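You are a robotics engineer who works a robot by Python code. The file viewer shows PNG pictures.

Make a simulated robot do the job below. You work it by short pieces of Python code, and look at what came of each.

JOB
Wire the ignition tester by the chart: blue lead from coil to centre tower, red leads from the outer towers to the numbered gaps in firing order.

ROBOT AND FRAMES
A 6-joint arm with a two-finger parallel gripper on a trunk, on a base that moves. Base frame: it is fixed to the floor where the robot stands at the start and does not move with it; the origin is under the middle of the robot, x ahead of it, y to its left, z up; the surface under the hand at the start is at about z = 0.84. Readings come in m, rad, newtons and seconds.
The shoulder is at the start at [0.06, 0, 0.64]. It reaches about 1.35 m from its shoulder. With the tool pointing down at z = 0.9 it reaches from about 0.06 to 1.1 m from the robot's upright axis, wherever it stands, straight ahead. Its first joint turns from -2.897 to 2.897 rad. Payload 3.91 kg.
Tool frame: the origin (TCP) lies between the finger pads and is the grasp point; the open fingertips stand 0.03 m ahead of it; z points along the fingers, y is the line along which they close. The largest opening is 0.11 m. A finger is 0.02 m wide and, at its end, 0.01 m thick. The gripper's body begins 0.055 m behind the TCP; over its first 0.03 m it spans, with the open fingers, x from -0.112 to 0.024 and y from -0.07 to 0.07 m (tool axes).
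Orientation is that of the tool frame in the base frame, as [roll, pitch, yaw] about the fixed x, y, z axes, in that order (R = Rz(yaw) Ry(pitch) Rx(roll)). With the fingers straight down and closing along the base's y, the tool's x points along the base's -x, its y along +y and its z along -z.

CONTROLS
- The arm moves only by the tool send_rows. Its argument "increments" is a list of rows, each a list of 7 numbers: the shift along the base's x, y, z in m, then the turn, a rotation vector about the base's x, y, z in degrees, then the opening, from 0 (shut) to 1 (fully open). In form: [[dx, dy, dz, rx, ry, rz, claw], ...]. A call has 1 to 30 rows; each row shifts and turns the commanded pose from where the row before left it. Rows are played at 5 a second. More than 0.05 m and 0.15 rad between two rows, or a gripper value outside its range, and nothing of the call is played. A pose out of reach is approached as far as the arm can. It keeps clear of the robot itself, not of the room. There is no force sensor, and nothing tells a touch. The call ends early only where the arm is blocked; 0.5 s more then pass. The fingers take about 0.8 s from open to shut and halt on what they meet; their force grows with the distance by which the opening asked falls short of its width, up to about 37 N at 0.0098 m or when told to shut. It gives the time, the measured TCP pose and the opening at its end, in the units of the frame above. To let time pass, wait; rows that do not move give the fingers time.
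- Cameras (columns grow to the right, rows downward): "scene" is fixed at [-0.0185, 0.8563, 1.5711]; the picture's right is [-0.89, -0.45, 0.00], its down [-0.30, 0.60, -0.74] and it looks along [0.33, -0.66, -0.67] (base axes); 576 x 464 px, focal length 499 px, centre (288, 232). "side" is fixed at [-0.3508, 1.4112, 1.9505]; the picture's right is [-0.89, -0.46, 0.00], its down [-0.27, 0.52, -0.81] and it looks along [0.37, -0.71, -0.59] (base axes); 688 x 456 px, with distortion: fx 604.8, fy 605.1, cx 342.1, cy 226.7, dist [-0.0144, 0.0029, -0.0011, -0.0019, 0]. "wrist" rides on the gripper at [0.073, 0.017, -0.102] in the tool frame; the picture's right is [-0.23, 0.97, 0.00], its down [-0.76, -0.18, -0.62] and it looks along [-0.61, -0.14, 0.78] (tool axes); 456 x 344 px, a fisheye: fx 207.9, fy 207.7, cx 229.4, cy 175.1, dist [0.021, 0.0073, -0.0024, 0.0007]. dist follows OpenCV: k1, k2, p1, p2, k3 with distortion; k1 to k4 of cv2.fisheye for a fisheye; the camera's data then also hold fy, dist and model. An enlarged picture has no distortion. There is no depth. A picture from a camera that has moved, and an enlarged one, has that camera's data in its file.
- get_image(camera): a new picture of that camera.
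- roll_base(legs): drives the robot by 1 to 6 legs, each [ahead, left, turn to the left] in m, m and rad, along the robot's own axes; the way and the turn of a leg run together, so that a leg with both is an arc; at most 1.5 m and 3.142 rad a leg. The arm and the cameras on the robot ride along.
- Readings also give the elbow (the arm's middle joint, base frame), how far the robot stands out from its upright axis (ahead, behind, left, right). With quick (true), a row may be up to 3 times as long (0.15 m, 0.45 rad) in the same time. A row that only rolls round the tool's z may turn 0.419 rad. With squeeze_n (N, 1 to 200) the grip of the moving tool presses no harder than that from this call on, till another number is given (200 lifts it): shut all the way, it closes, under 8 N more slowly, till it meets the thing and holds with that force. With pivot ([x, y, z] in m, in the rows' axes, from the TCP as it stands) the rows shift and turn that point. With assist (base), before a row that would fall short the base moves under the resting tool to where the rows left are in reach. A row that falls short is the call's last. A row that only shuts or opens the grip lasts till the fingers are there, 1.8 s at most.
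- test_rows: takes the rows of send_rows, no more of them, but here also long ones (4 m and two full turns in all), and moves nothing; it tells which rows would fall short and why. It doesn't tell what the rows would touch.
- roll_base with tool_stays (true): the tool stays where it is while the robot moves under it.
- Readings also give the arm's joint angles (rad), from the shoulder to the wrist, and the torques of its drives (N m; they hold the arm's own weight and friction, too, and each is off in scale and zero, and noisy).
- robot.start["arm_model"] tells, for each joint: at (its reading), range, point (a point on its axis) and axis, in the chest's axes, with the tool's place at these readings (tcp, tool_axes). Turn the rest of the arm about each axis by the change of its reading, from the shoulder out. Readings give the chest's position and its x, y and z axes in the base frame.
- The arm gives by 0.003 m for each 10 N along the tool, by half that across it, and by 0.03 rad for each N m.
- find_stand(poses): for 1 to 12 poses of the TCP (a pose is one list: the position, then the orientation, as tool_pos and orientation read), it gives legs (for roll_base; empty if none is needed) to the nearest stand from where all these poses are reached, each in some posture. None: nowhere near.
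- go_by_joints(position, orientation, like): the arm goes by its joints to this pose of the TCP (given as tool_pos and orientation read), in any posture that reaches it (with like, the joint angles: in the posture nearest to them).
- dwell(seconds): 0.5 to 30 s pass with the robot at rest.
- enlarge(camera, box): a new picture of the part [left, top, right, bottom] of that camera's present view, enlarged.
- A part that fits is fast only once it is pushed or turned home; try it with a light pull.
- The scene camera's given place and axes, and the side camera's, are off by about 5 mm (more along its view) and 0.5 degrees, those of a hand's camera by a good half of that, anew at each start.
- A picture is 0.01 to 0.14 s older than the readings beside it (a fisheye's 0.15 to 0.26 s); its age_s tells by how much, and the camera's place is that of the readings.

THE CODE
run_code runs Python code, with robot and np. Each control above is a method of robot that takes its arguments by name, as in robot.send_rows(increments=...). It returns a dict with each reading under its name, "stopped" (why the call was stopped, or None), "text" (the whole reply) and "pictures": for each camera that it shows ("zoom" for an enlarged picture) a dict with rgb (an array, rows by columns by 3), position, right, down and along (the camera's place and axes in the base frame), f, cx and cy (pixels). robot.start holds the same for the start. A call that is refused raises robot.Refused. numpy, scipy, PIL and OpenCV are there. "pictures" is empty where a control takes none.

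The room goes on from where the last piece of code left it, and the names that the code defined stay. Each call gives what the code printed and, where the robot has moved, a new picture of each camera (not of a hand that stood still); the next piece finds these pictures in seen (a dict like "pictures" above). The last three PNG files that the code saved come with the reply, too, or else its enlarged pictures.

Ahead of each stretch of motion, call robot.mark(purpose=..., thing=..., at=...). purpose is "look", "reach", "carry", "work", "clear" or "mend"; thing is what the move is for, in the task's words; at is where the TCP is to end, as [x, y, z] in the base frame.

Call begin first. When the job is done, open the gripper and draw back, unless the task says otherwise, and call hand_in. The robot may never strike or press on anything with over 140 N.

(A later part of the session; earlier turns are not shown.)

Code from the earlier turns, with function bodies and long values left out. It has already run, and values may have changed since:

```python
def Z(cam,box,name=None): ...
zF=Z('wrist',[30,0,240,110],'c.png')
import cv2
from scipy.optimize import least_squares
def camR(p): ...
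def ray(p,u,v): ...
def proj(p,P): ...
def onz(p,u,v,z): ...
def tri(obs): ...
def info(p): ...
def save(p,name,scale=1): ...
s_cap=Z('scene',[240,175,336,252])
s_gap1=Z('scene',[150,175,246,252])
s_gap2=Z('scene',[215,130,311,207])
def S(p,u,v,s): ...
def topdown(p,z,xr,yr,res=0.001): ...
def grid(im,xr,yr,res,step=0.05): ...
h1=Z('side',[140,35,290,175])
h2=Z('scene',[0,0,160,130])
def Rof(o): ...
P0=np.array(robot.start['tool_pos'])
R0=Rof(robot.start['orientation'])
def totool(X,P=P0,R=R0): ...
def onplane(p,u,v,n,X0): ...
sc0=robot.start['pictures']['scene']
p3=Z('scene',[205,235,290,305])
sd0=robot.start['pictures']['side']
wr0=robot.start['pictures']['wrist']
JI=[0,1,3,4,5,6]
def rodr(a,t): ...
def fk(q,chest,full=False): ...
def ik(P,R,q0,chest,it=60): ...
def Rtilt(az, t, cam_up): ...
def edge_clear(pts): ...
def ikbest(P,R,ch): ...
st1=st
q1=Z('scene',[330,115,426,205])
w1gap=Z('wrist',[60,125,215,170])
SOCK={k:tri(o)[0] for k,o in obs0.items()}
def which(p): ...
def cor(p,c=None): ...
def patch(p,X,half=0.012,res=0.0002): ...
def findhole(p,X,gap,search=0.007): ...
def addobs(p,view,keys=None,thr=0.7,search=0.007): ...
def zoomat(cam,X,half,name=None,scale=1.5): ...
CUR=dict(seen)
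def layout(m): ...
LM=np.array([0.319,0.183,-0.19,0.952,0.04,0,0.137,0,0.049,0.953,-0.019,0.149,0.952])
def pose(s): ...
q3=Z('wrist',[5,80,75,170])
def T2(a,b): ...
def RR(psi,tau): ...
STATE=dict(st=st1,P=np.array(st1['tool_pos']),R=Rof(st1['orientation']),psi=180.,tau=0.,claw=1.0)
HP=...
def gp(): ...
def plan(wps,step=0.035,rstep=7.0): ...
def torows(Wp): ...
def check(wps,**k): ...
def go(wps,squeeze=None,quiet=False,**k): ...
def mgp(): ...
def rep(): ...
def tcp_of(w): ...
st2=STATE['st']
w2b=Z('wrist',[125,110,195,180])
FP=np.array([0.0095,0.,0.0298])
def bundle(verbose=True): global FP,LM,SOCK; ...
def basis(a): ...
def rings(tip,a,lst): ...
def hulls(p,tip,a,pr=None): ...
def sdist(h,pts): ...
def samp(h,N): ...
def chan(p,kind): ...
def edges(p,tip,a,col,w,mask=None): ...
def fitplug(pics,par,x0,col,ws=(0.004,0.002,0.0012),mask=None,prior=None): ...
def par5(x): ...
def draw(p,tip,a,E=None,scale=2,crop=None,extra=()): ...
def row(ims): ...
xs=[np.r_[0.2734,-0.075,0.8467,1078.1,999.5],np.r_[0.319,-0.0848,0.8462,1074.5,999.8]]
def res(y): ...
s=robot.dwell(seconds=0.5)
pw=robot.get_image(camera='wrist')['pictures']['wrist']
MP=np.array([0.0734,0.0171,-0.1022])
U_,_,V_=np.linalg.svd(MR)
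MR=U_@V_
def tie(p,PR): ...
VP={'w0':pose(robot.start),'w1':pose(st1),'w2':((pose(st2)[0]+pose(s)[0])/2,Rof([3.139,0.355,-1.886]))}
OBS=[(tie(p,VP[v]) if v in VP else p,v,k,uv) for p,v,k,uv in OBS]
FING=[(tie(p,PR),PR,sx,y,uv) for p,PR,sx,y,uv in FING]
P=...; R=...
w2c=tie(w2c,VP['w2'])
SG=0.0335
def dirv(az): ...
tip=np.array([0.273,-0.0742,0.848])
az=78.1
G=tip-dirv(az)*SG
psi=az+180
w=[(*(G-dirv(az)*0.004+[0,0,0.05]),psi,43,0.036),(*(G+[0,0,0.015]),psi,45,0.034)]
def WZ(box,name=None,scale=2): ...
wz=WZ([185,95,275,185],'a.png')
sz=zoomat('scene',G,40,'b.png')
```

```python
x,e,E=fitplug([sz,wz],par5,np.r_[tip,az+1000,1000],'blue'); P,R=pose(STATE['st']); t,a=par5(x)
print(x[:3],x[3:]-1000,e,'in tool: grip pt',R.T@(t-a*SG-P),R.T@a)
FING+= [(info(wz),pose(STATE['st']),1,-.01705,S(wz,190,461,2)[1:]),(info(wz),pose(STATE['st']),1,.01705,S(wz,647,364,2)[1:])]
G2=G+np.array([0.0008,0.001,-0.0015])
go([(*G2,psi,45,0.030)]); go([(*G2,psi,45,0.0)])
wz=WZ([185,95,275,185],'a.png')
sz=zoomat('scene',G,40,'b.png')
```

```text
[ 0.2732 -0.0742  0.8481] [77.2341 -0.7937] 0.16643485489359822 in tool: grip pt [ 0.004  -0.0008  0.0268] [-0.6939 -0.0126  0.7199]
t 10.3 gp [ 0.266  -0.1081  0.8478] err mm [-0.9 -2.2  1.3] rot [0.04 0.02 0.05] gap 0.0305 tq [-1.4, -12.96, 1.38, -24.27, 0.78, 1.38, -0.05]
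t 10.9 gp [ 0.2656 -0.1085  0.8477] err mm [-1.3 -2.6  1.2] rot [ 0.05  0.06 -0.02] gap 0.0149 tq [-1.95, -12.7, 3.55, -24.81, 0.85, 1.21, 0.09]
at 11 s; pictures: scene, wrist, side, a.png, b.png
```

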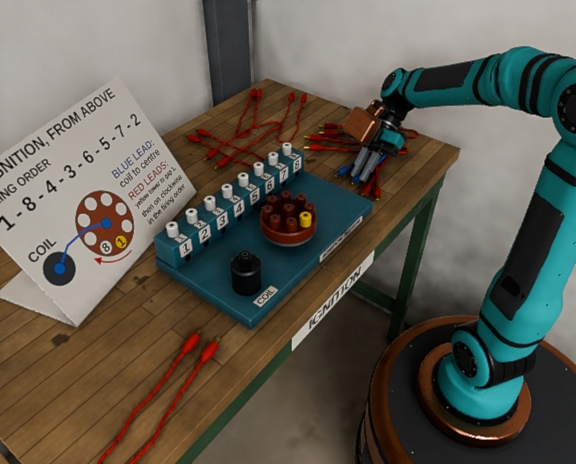

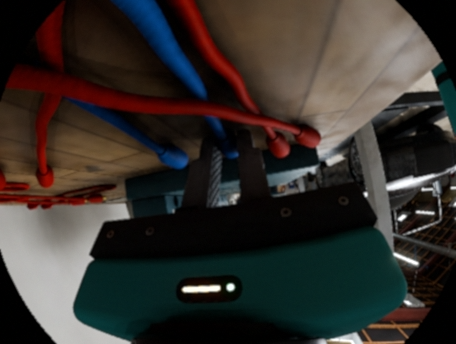

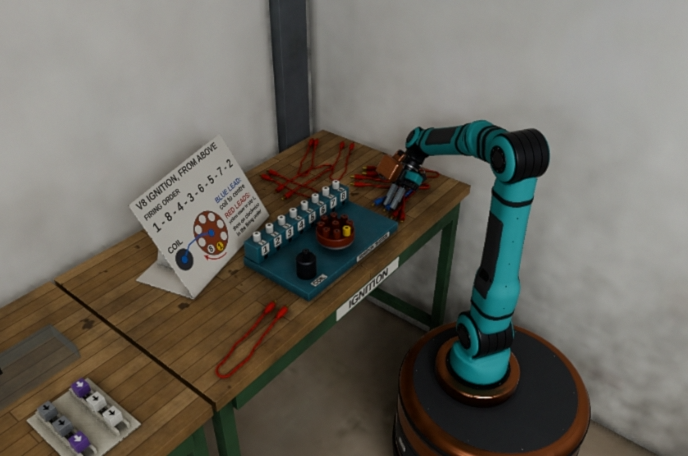

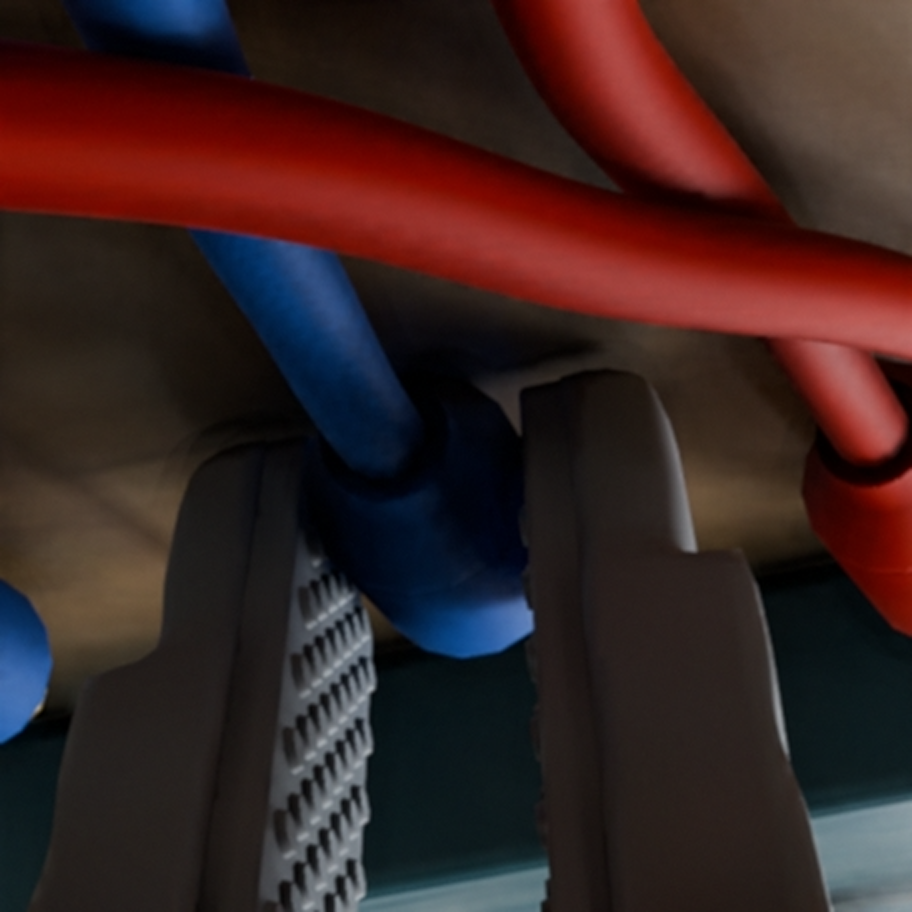

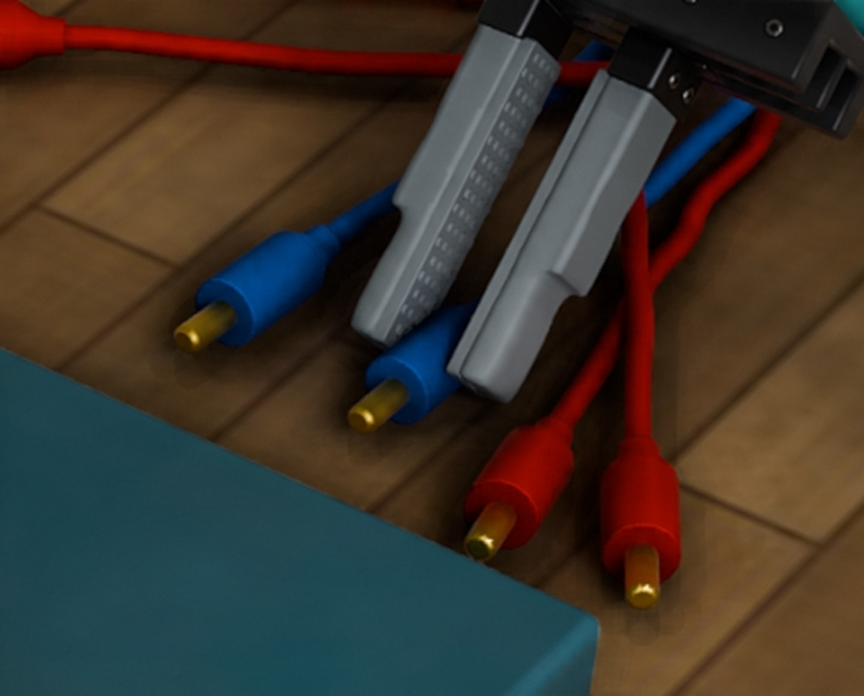

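```python
robot.mark(purpose='carry',thing='blue lead',at=tcp_of((*(SOCK['coil']+[0,0,0.019]),290,-45)))
w=[(0.27,-0.09,0.865,psi,45,0),(0.285,0.06,0.98,260,35,0)]
check(w); go(w,step=0.025)
save(Z('scene',[290,105,430,225]),'a.png',1.8)
```

```text
rows 7 qmin [ 0.34 -0.28  2.03  0.6   1.52 -2.23] qmax [ 0.7  -0.11  2.13  0.68  1.57 -1.81] dq 0.08 ok
 wall 0.088 edge 0.233 {'finger': 0.862, 'rail': 0.912, 'cam': 0.897, 'copper': 0.968, 'wrist': 0.964}
t 13.3 gp [0.2836 0.0587 0.9827] err mm [-1.4 -1.3  2.7] rot [0.2  0.09 0.1 ] gap 0.0149 tq [-0.93, -5.28, 2.66, -26.88, 0.72, 0.82, -0.2]
at 13 s; pictures: scene, wrist, side, a.png
```

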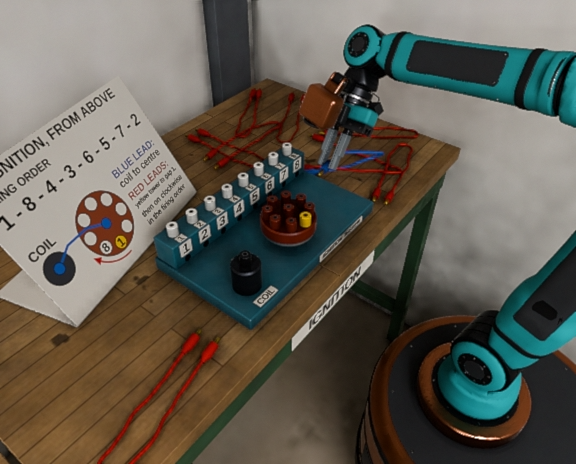

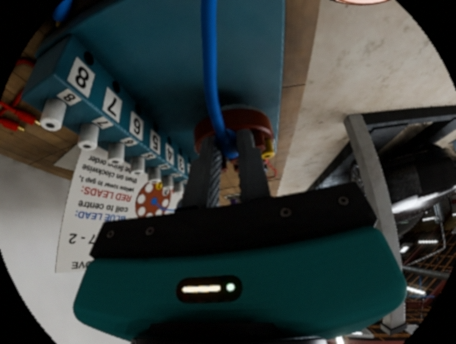

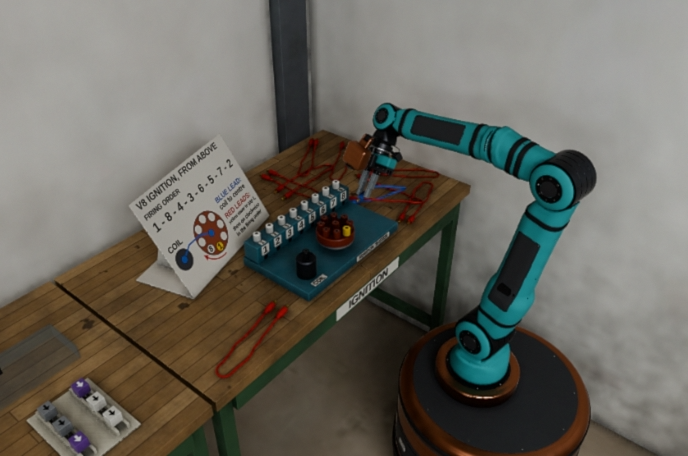

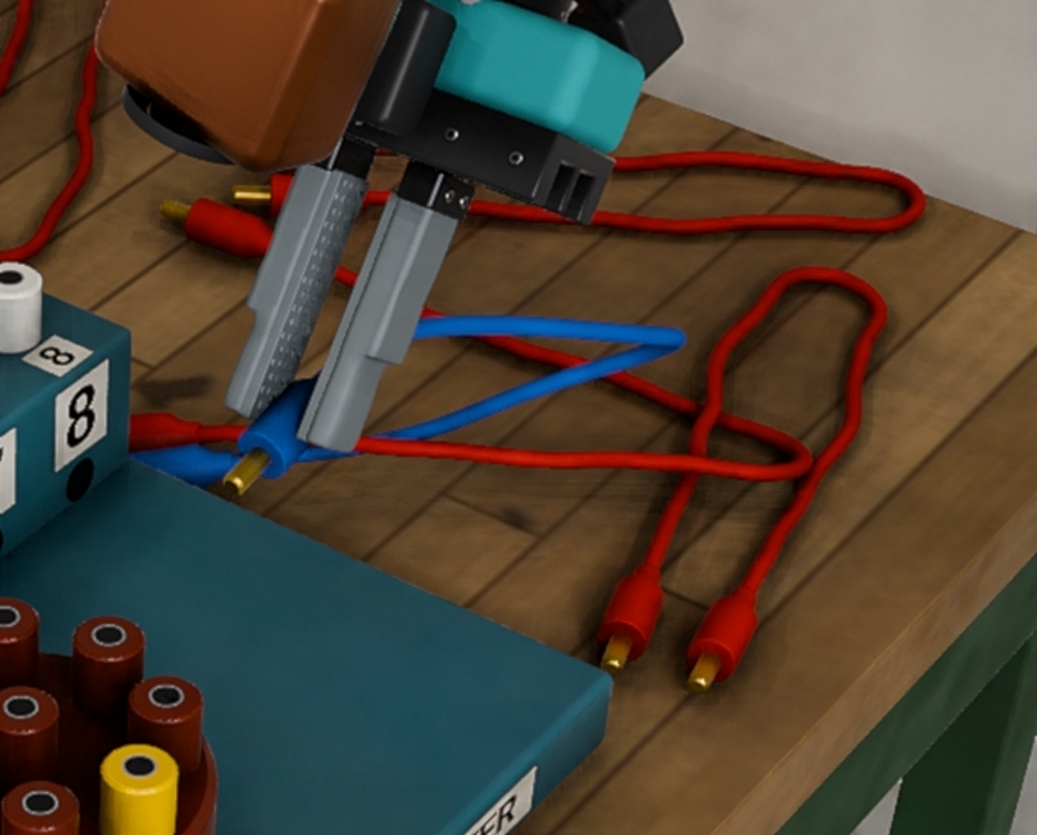

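```python
s3=Z('side',[335,150,445,230]);save(s3,'a.png',1.6)
w3=WZ([0,0,200,140],'b.png')
w3b=WZ([35,85,125,175],'c.png')
```

```text
at 13 s; pictures: a.png, b.png, c.png
```

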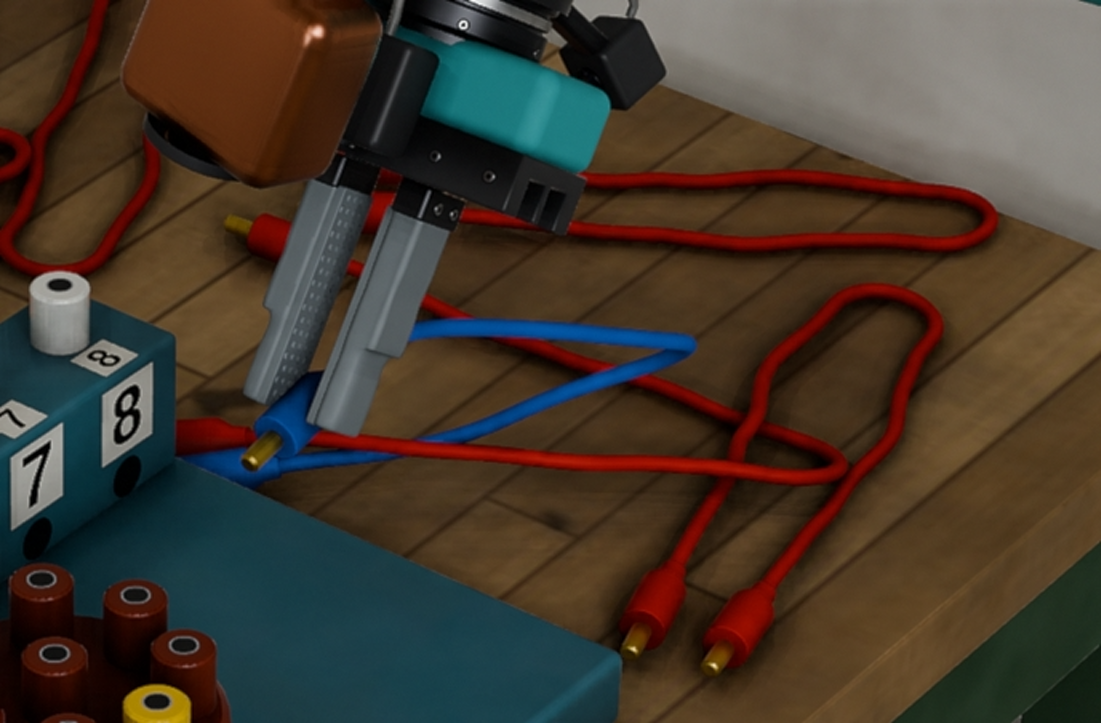

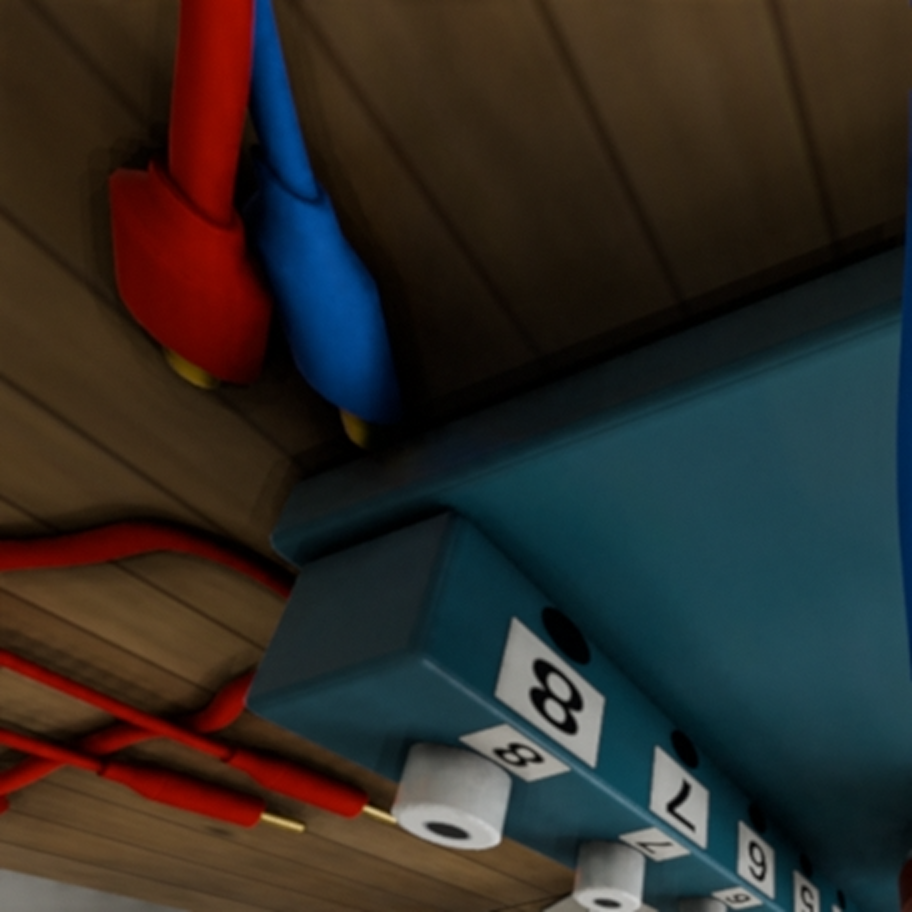

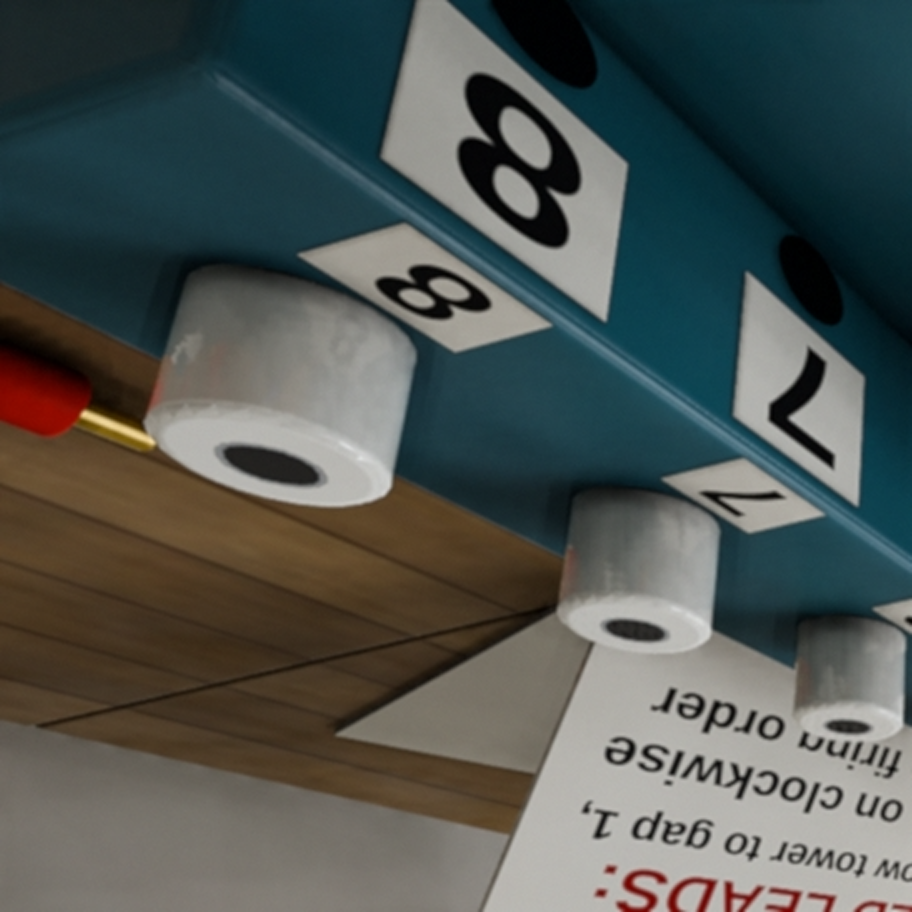

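```python
st3=STATE['st']; P3,R3=pose(st3)
c3=zoomat('scene',P3+R3@np.array([-0.04,0,-0.07]),62)
def overlay(p,PR,pts,scale=1.6,lab=True,col=(0,255,0)):
    p=cor(p); im=cv2.resize(p['rgb'],None,fx=scale,fy=scale,interpolation=cv2.INTER_CUBIC); P,R=PR
    for q in pts:
        u=(proj(p,P+R@np.array(q))[0]+.5)*scale; cv2.circle(im,(int(u[0]),int(u[1])),2,col,-1)
        if lab: cv2.putText(im,'%d,%d'%(round(q[0]*1000),round(q[2]*1000)),(int(u[0])+3,int(u[1])),0,0.35,col,1)
    return im
gridp=[(x,0,z) for x in np.arange(-0.14,0.11,0.02) for z in (-0.035,-0.055,-0.075,-0.095,-0.115,-0.135)]
save(overlay(c3,(P3,R3),gridp),'a.png'); save(overlay(h1,(P0,R0),gridp),'b.png'); save(overlay(h2,(P0,R0),gridp),'c.png')
```

```text
at 13 s; pictures: a.png, b.png, c.png
```

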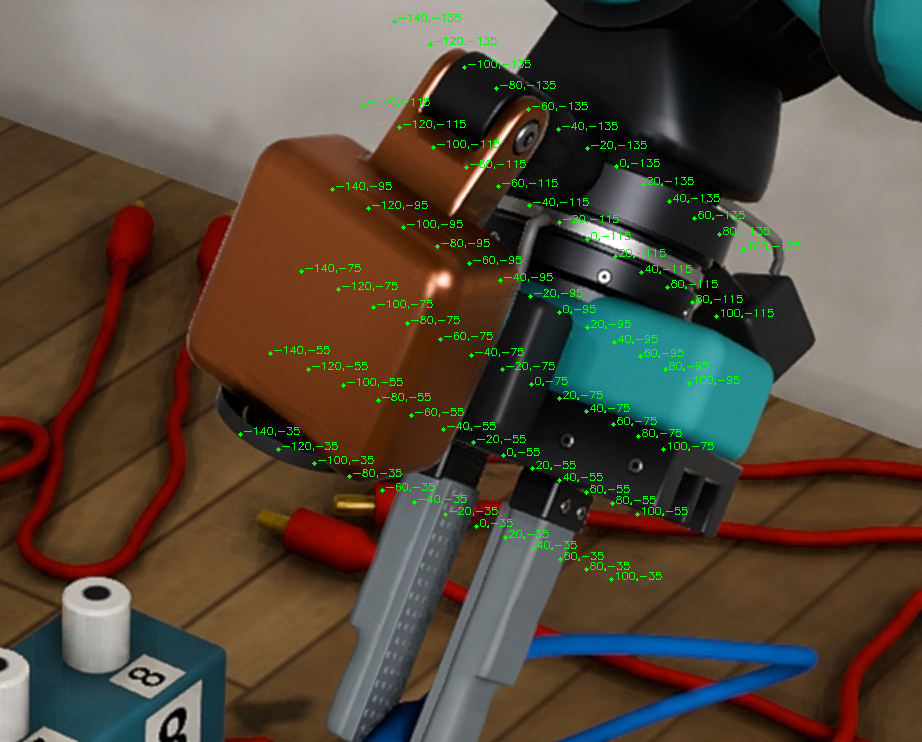

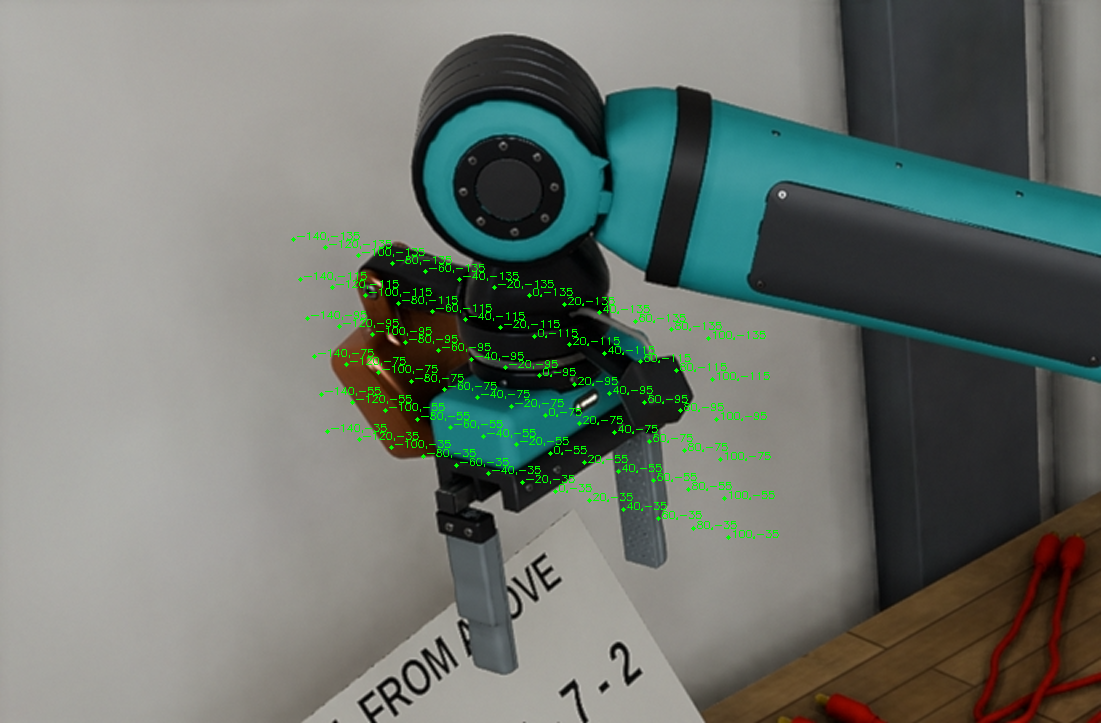

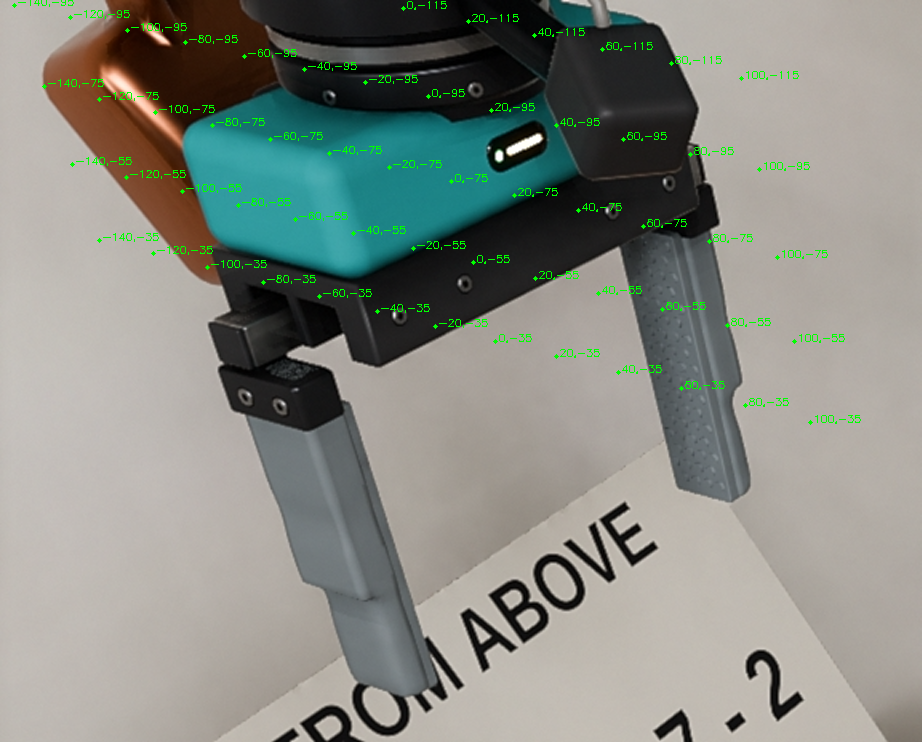

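```python
def fitpt(obs,x0):
    def r(x): return np.concatenate([proj(cor(p),P+R@(x*np.array([1,sg,1])))[0]-np.array(S(p,u,v,s)[1:]) for p,(P,R),u,v,s,sg in obs])
    s=least_squares(r,x0,x_scale=.001); return s.x,np.abs(s.fun).max()
print(fitpt([(c3,(P3,R3),435,272,1.6,1),(c3,(P3,R3),272,148,1.6,-1),(h2,(P0,R0),46,72,1.5,1),(h1,(P0,R0),314,338,1.5,1)],[-.1,.03,-.1]))
print(fitpt([(c3,(P3,R3),365,474,1.6,1),(c3,(P3,R3),194,348,1.6,-1),(h2,(P0,R0),195,260,1.5,1),(h1,(P0,R0),375,425,1.5,1)],[-.07,.03,-.06]))
for u,v in [(217,405),(235,437),(270,458),(310,470)]:
    print([totool(onplane(*S(cor(c3),u,v,1.6),R3[:,1],P3+R3[:,1]*y),P3,R3).round(3) for y in (-0.02,0,0.02)])
```

```text
(array([-0.1132,  0.0227, -0.0909]), np.float64(35.301603085379725))
(array([-0.0969,  0.0196, -0.0408]), np.float64(43.79430963280254))
[array([-0.12, -0.02, -0.04]), array([-0.155, -0.   , -0.039]), array([-0.19 ,  0.02 , -0.039])]
[array([-0.106, -0.02 , -0.034]), array([-0.142, -0.   , -0.034]), array([-0.178,  0.02 , -0.034])]
[array([-0.085, -0.02 , -0.032]), array([-0.122,  0.   , -0.032]), array([-0.159,  0.02 , -0.032])]
[array([-0.063, -0.02 , -0.033]), array([-0.101,  0.   , -0.033]), array([-0.138,  0.02 , -0.033])]
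at 13 s; pictures: none, as the robot has not moved
```

```python
print(fitpt([(c3,(P3,R3),435,272,1.6,1),(h2,(P0,R0),46,72,1.5,1),(h1,(P0,R0),314,338,1.5,1)],[-.1,.03,-.1]))
print(fitpt([(c3,(P3,R3),365,474,1.6,1),(h2,(P0,R0),195,260,1.5,1),(h1,(P0,R0),375,425,1.5,1)],[-.07,.03,-.06]))
for x in (-0.112,):
    print(totool(onplane(*S(cor(c3),272,148,1.6),R3[:,0],P3+R3[:,0]*x),P3,R3),totool(onplane(*S(cor(c3),435,272,1.6),R3[:,0],P3+R3[:,0]*x),P3,R3))
for z in (-0.055,-0.06):
    print([totool(onplane(*S(cor(c3),u,v,1.6),R3[:,2],P3+R3[:,2]*z),P3,R3).round(3) for u,v in [(194,348),(365,474),(217,405),(235,437),(270,458),(310,470)]])
```

```text
(array([-0.1103,  0.0179, -0.0871]), np.float64(1.3906532355413503))
(array([-0.0888,  0.0085, -0.0373]), np.float64(2.0742672838452165))
[-0.112  -0.0353 -0.1018] [-0.112   0.0188 -0.0867]
[array([ 0.085, -0.152, -0.055]), array([ 3.277, -1.722, -0.055]), array([ 1.615, -1.009, -0.055]), array([10.834, -6.147, -0.055]), array([-130.014,   70.952,   -0.055]), array([ 29.617, -15.811,  -0.055])]
[array([ 0.31 , -0.283, -0.06 ]), array([ 4.21 , -2.202, -0.06 ]), array([ 2.179, -1.33 , -0.06 ]), array([13.443, -7.609, -0.06 ]), array([-158.657,   86.599,   -0.06 ]), array([ 36.394, -19.417,  -0.06 ])]
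at 13 s; pictures: none, as the robot has not moved
```

```python
HP['copper']=[(x,y,z) for x,z in((-.05,-.05),(-.07,-.036),(-.092,-.035),(-.102,-.06),(-.113,-.088),(-.113,-.1),(-.09,-.15)) for y in(-.05,-.033,-.015,0,.02)]
C=SOCK['C']
robot.mark(purpose='carry',thing='blue lead',at=tcp_of((*(C+[0,0,0.019]),290,-45)))
w=[(0.30,0.13,1.02,272,-5,0),(C[0],C[1],1.005,290,-45,0)]
check(w); go(w,step=0.025,rstep=6)
save(Z('scene',[200,80,430,265]),'a.png',1.8)
```

```text
rows 13 qmin [-0.58 -0.28  1.86 -0.76  1.5  -1.74] qmax [ 0.26 -0.2   1.99  0.5   1.59 -1.26] dq 0.11 ok
 wall 0.301 edge 0.236 {'finger': 0.983, 'rail': 1.041, 'cam': 1.059, 'copper': 0.979, 'wrist': 1.093}
t 17.4 gp [0.3107 0.1803 1.0073] err mm [-0.6 -1.9  2.3] rot [ 0.08  0.   -0.05] gap 0.0149 tq [-1.69, -8.64, 2.87, -27.63, -1.05, 0.75, -0.04]
at 17 s; pictures: scene, wrist, side, a.png
```

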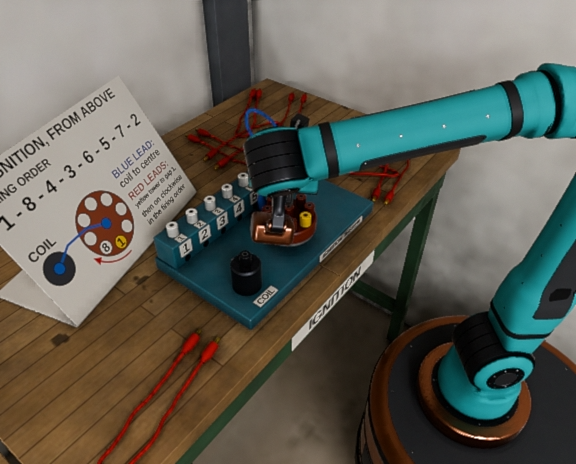

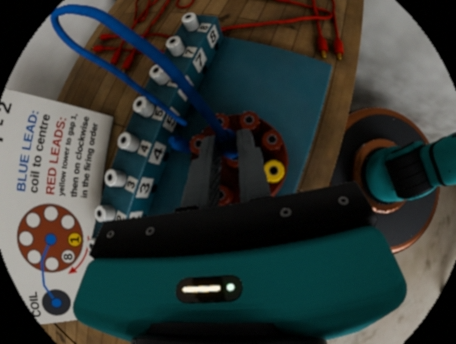

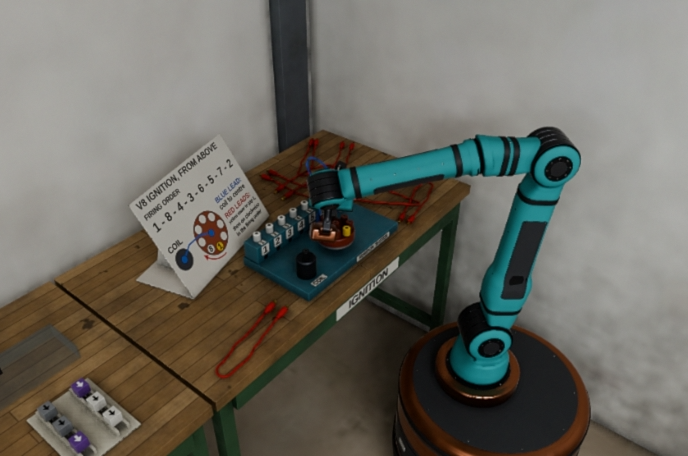

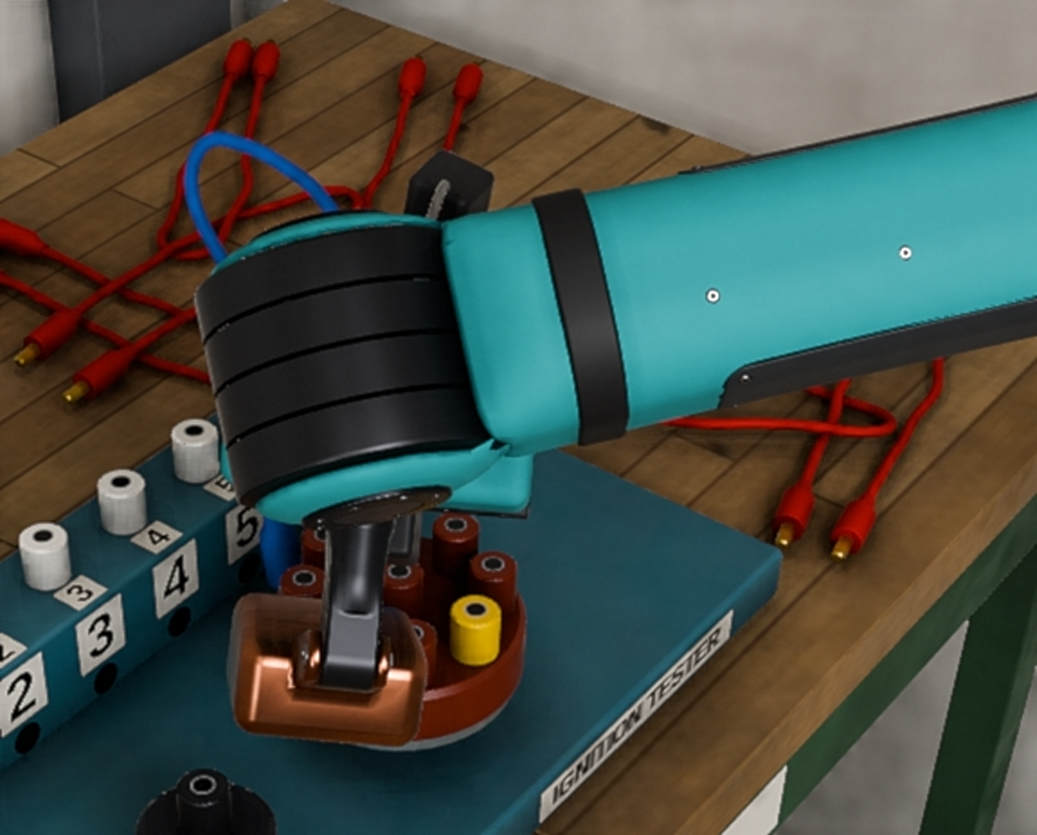

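```python
st4=STATE['st']
w4=WZ([165,100,295,200],'a.png')
w4b=WZ([185,95,275,185],'b.png')
s4=zoomat('scene',C+[0.02,0,0],45,'c.png')
```

```text
at 19 s; pictures: a.png, b.png, c.png
```

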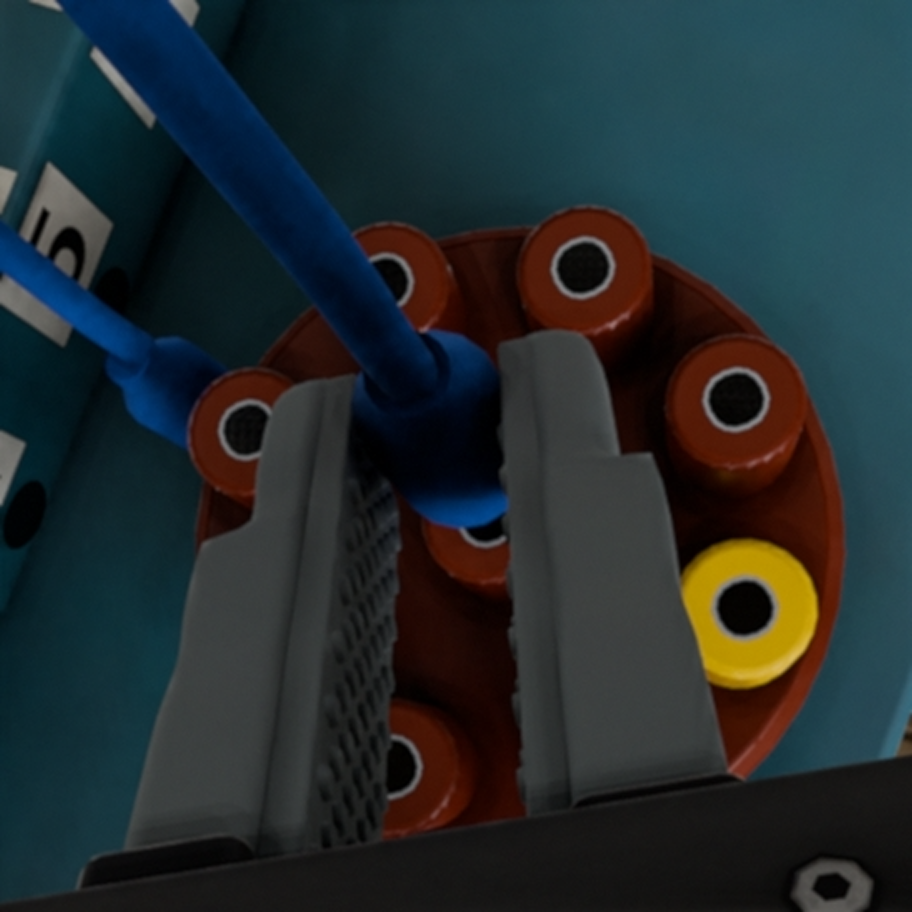

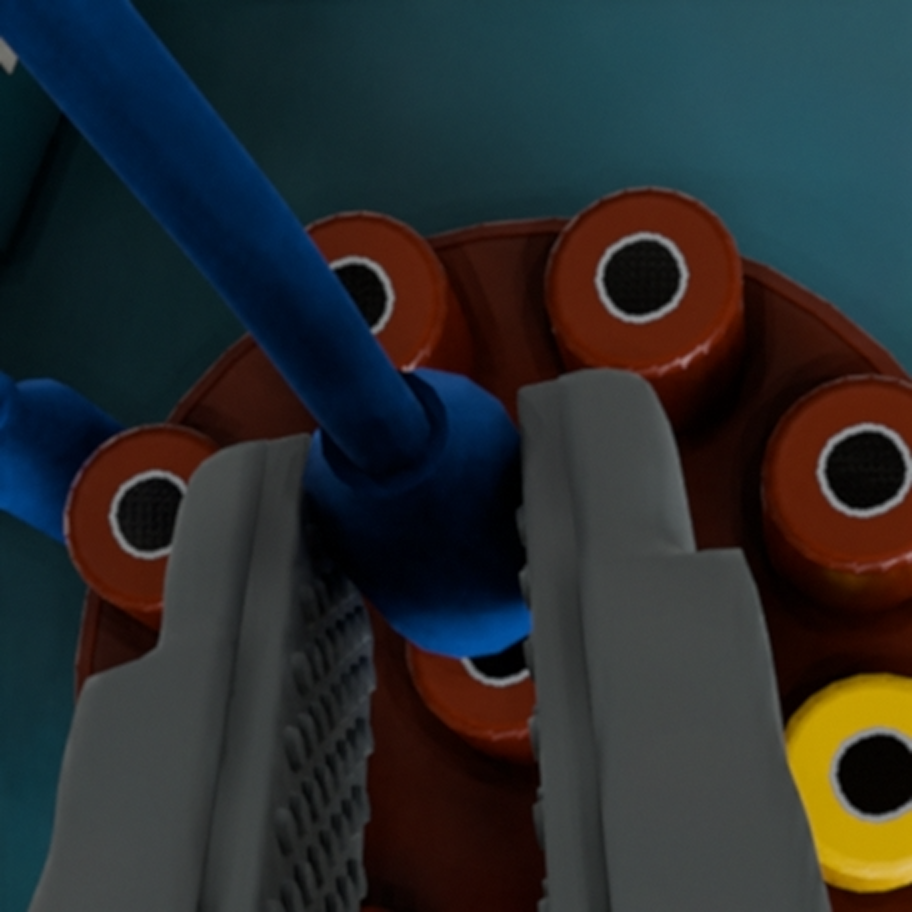

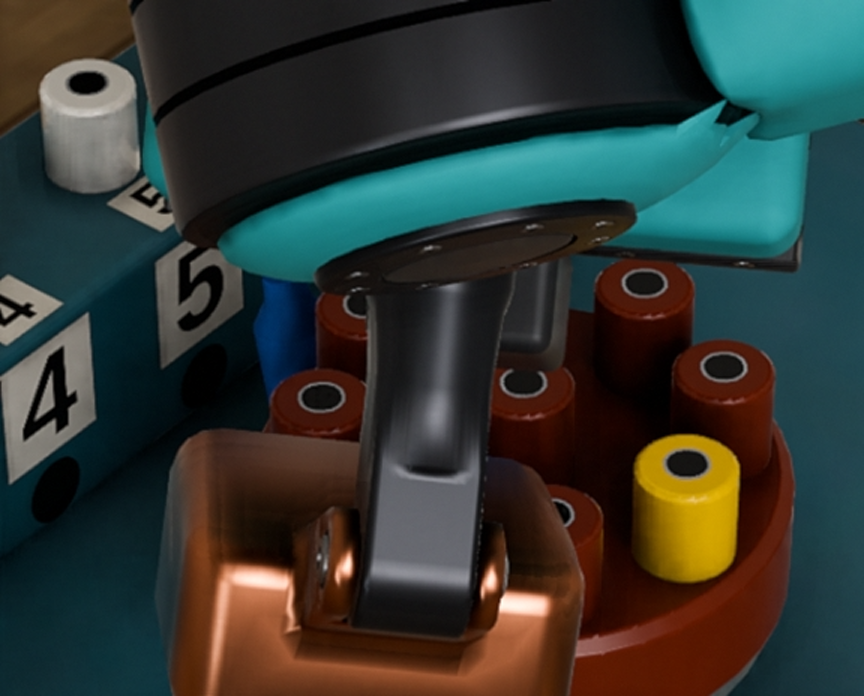

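```python
print(addobs(w4,'w4',['T7','T8','T1','T5','T6'],thr=0.75))
w4c=WZ([90,90,190,190]); w4d=WZ([140,5,220,90])
print(addobs(w4c,'w4',['G3','G4','G5'],thr=0.85),addobs(w4d,'w4',['G6','G7','G8'],thr=0.85))
FING+=[(info(w4b),pose(st4),1,-.00745,S(w4b,311,435,2)[1:]),(info(w4b),pose(st4),1,.00745,S(w4b,518,388,2)[1:])]
bundle()
print(T2(S(w4,172,385,2),S(s4,287,322,1.5)))
wfull=tie(robot.get_image(camera='wrist')['pictures']['wrist'],pose(st4)); sfull=robot.get_image(camera='scene')['pictures']['scene']
print('apex',T2((wfull,60,12),(sfull,250,111)))
```

```text
[('T7', 0.95, [1.5, -1.9]), ('T8', 0.96, [1.4, -1.8]), ('T1', 0.95, [1.4, -1.7])]
[('G3', 0.95, [1.9, -1.7]), ('G4', 0.95, [1.9, -1.9])] [('G7', 0.95, [2.0, -2.5]), ('G8', 0.95, [1.9, -2.7])]
layout [ 0.3117  0.1817 -0.1888  0.9511  0.041   0.      0.14    0.0001  0.05    0.9482 -0.0201  0.15    0.9511] sd [0.0004 0.0003 0.0011 0.0006]
{'scene': array([ 0.0063,  0.0009,  0.0039, -0.0014,  0.0008, -0.0089]), 'side': array([ 0.0035, -0.0018, -0.0037,  0.0033, -0.0009, -0.0042]), 'wrist': array([ 0.0004,  0.0008, -0.0085,  0.0003,  0.0018, -0.0003])} [0.0097 0.0009 0.0292]
sd wrist [0.0002 0.0003 0.0005 0.001  0.0012 0.0011]
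{'scene': 0.1, 'w0': 0.29, 'w1': 0.29, 'side': 0.2, 'w2': 0.31, 'w4': 0.15, 'fing': 1.0}
{'w0': [0.0, -0.6, -0.0, 0.9, 0.3, 1.6], 'w1': [-0.0, 0.5, 0.6, -1.3, 0.4, 0.9], 'w2': [-0.4, 0.3, -0.3, 0.2, -1.8, -0.7], 'w4': [0.4, 0.5, -0.1, -1.4, 1.0, 0.1]}
(array([0.377 , 0.1629, 0.9288]), [np.float64(0.0003407165322017581), np.float64(0.0003407165322017741)])
apex (array([0.4253, 0.1203, 1.0999]), [np.float64(0.0019966346211793854), np.float64(0.0019966346211795142)])
at 19 s; pictures: 082_zoom.png, 083_zoom.png
```

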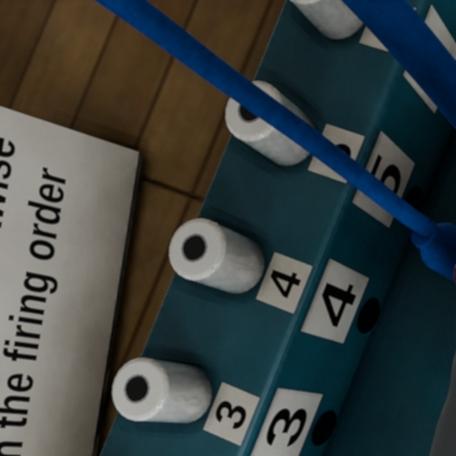

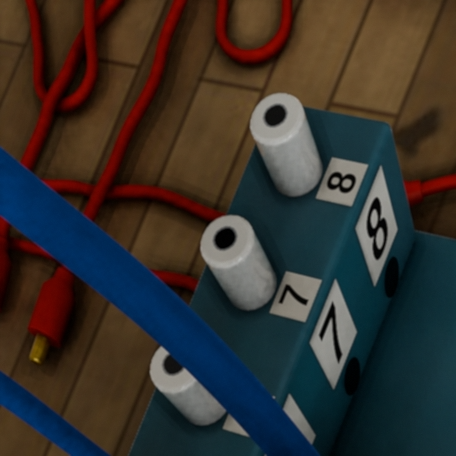

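```python
def UVW(X):
    X=np.atleast_2d(X); c,s=np.cos(LM[2]),np.sin(LM[2]); d=X[:,:2]-LM[:2]; return np.stack([d[:,0]*c+d[:,1]*s,-d[:,0]*s+d[:,1]*c,X[:,2]],1)
def XYZ(u,v,z):
    c,s=np.cos(LM[2]),np.sin(LM[2]); return np.array([LM[0]+u*c-v*s,LM[1]+u*s+v*c,z])
zF_=tie(zF,VP['w0']); q3_=tie(q3,VP['w1']); w1gap_=tie(w1gap,VP['w1'])
print('plate FR',UVW(T2(S(q1,528,903,2),S(q3_,402,627,2))[0]))
print('plate FL',UVW(T2((sc0,251.5,319.5),S(q3_,866,602,2))[0]))
print('row FL top',UVW(T2(S(s_gap1,205,668,1.5),S(w1gap_,888,412,2))[0]),'row BL top',UVW(T2(S(s_gap1,33,563,1.5),S(w1gap_,888,505,2))[0]))
print('row FR top',UVW(T2(S(s_gap2,804,203,1.5),S(w1gap_,62,441,2))[0]))
print('plate BL',UVW(onz(cor(sc0),158.5,258,0.866)),UVW(onz(*S(cor(w1gap_),903,458,2),0.866)))
w2b_=tie(w2b,VP['w2'])
print('chart BR',T2((sc0,197,190),S(w2b_,348,718,2)),'BL',T2((sc0,77,326),(tie(wr0,VP['w0']),306,56)))
print('chart TR',T2((sc0,118,77.5),(tie(CUR['wrist'],pose(st3)),56,272)) if False else '')
w3full=dict(wfull); w3full=tie(info(wfull),pose(st3))
print('chart TR',T2((sfull,118,77.5),(w3full,56,272)))
print('chart TL',[onz(cor(sd0),128,194,z) for z in (1.08,1.1,1.12)])
print('table',[UVW(onz(cor(sfull),u,v,0.84)) for u,v in [(460,148),(268,79)]],UVW(onz(*S(cor(q3_),900,527,2),0.84)))
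im=cv2.resize(Z('scene',[205,180,330,305])['rgb'],None,fx=1,fy=1)
def circ(p,c,r,im,s=1.5):
    cv2.polylines(im,[np.round(((proj(cor(p),rings(np.array(c),np.array([0,0,-1.]),[(0,r)]))+.5)*s)*8).astype(np.int32)],True,(0,255,0),1,cv2.LINE_AA,3)
a=cv2.resize(s_cap['rgb'],None,fx=1.5,fy=1.5); C=SOCK['C']
for z,r in ((0.927,0.056),(0.895,0.056),(C[2],0.0105)): circ(s_cap,[C[0],C[1],z],r,a)
b=cv2.resize(p3['rgb'],None,fx=1.5,fy=1.5); K=SOCK['coil']
for z,r in ((0.929,0.028),(0.866,0.028),(K[2],0.0105)): circ(p3,[K[0],K[1],z],r,b)
save(row([a,b]),'a.png')
```

```text
plate FR [[-0.0799 -0.2055  0.8703]]
plate FL [[-0.0819  0.2109  0.8774]]
row FL top [[0.1014 0.2122 0.9379]] row BL top [[0.1594 0.2066 0.9287]]
row FR top [[ 0.1053 -0.1951  0.9311]]
plate BL [[0.166  0.2023 0.866 ]] [[0.167 0.21  0.866]]
chart BR (array([0.583 , 0.1168, 0.8482]), [np.float64(0.002252864356515703), np.float64(0.0022528643565157083)]) BL (array([0.5479, 0.5395, 0.8508]), [np.float64(0.00106333325466099), np.float64(0.0010633332546609424)])
chart TR 
chart TR (array([0.734 , 0.1342, 1.105 ]), [np.float64(0.0019328149252119716), np.float64(0.0019328149252122381)])
chart TL [array([0.7703, 0.4849, 1.08  ]), array([0.7446, 0.506 , 1.1   ]), array([0.7188, 0.5272, 1.12  ])]
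table [array([[-0.1271, -0.5837,  0.84  ]]), array([[ 0.533 , -0.5812,  0.84  ]])] [[-0.1298  0.2431  0.84  ]]
at 19 s; pictures: a.png
```

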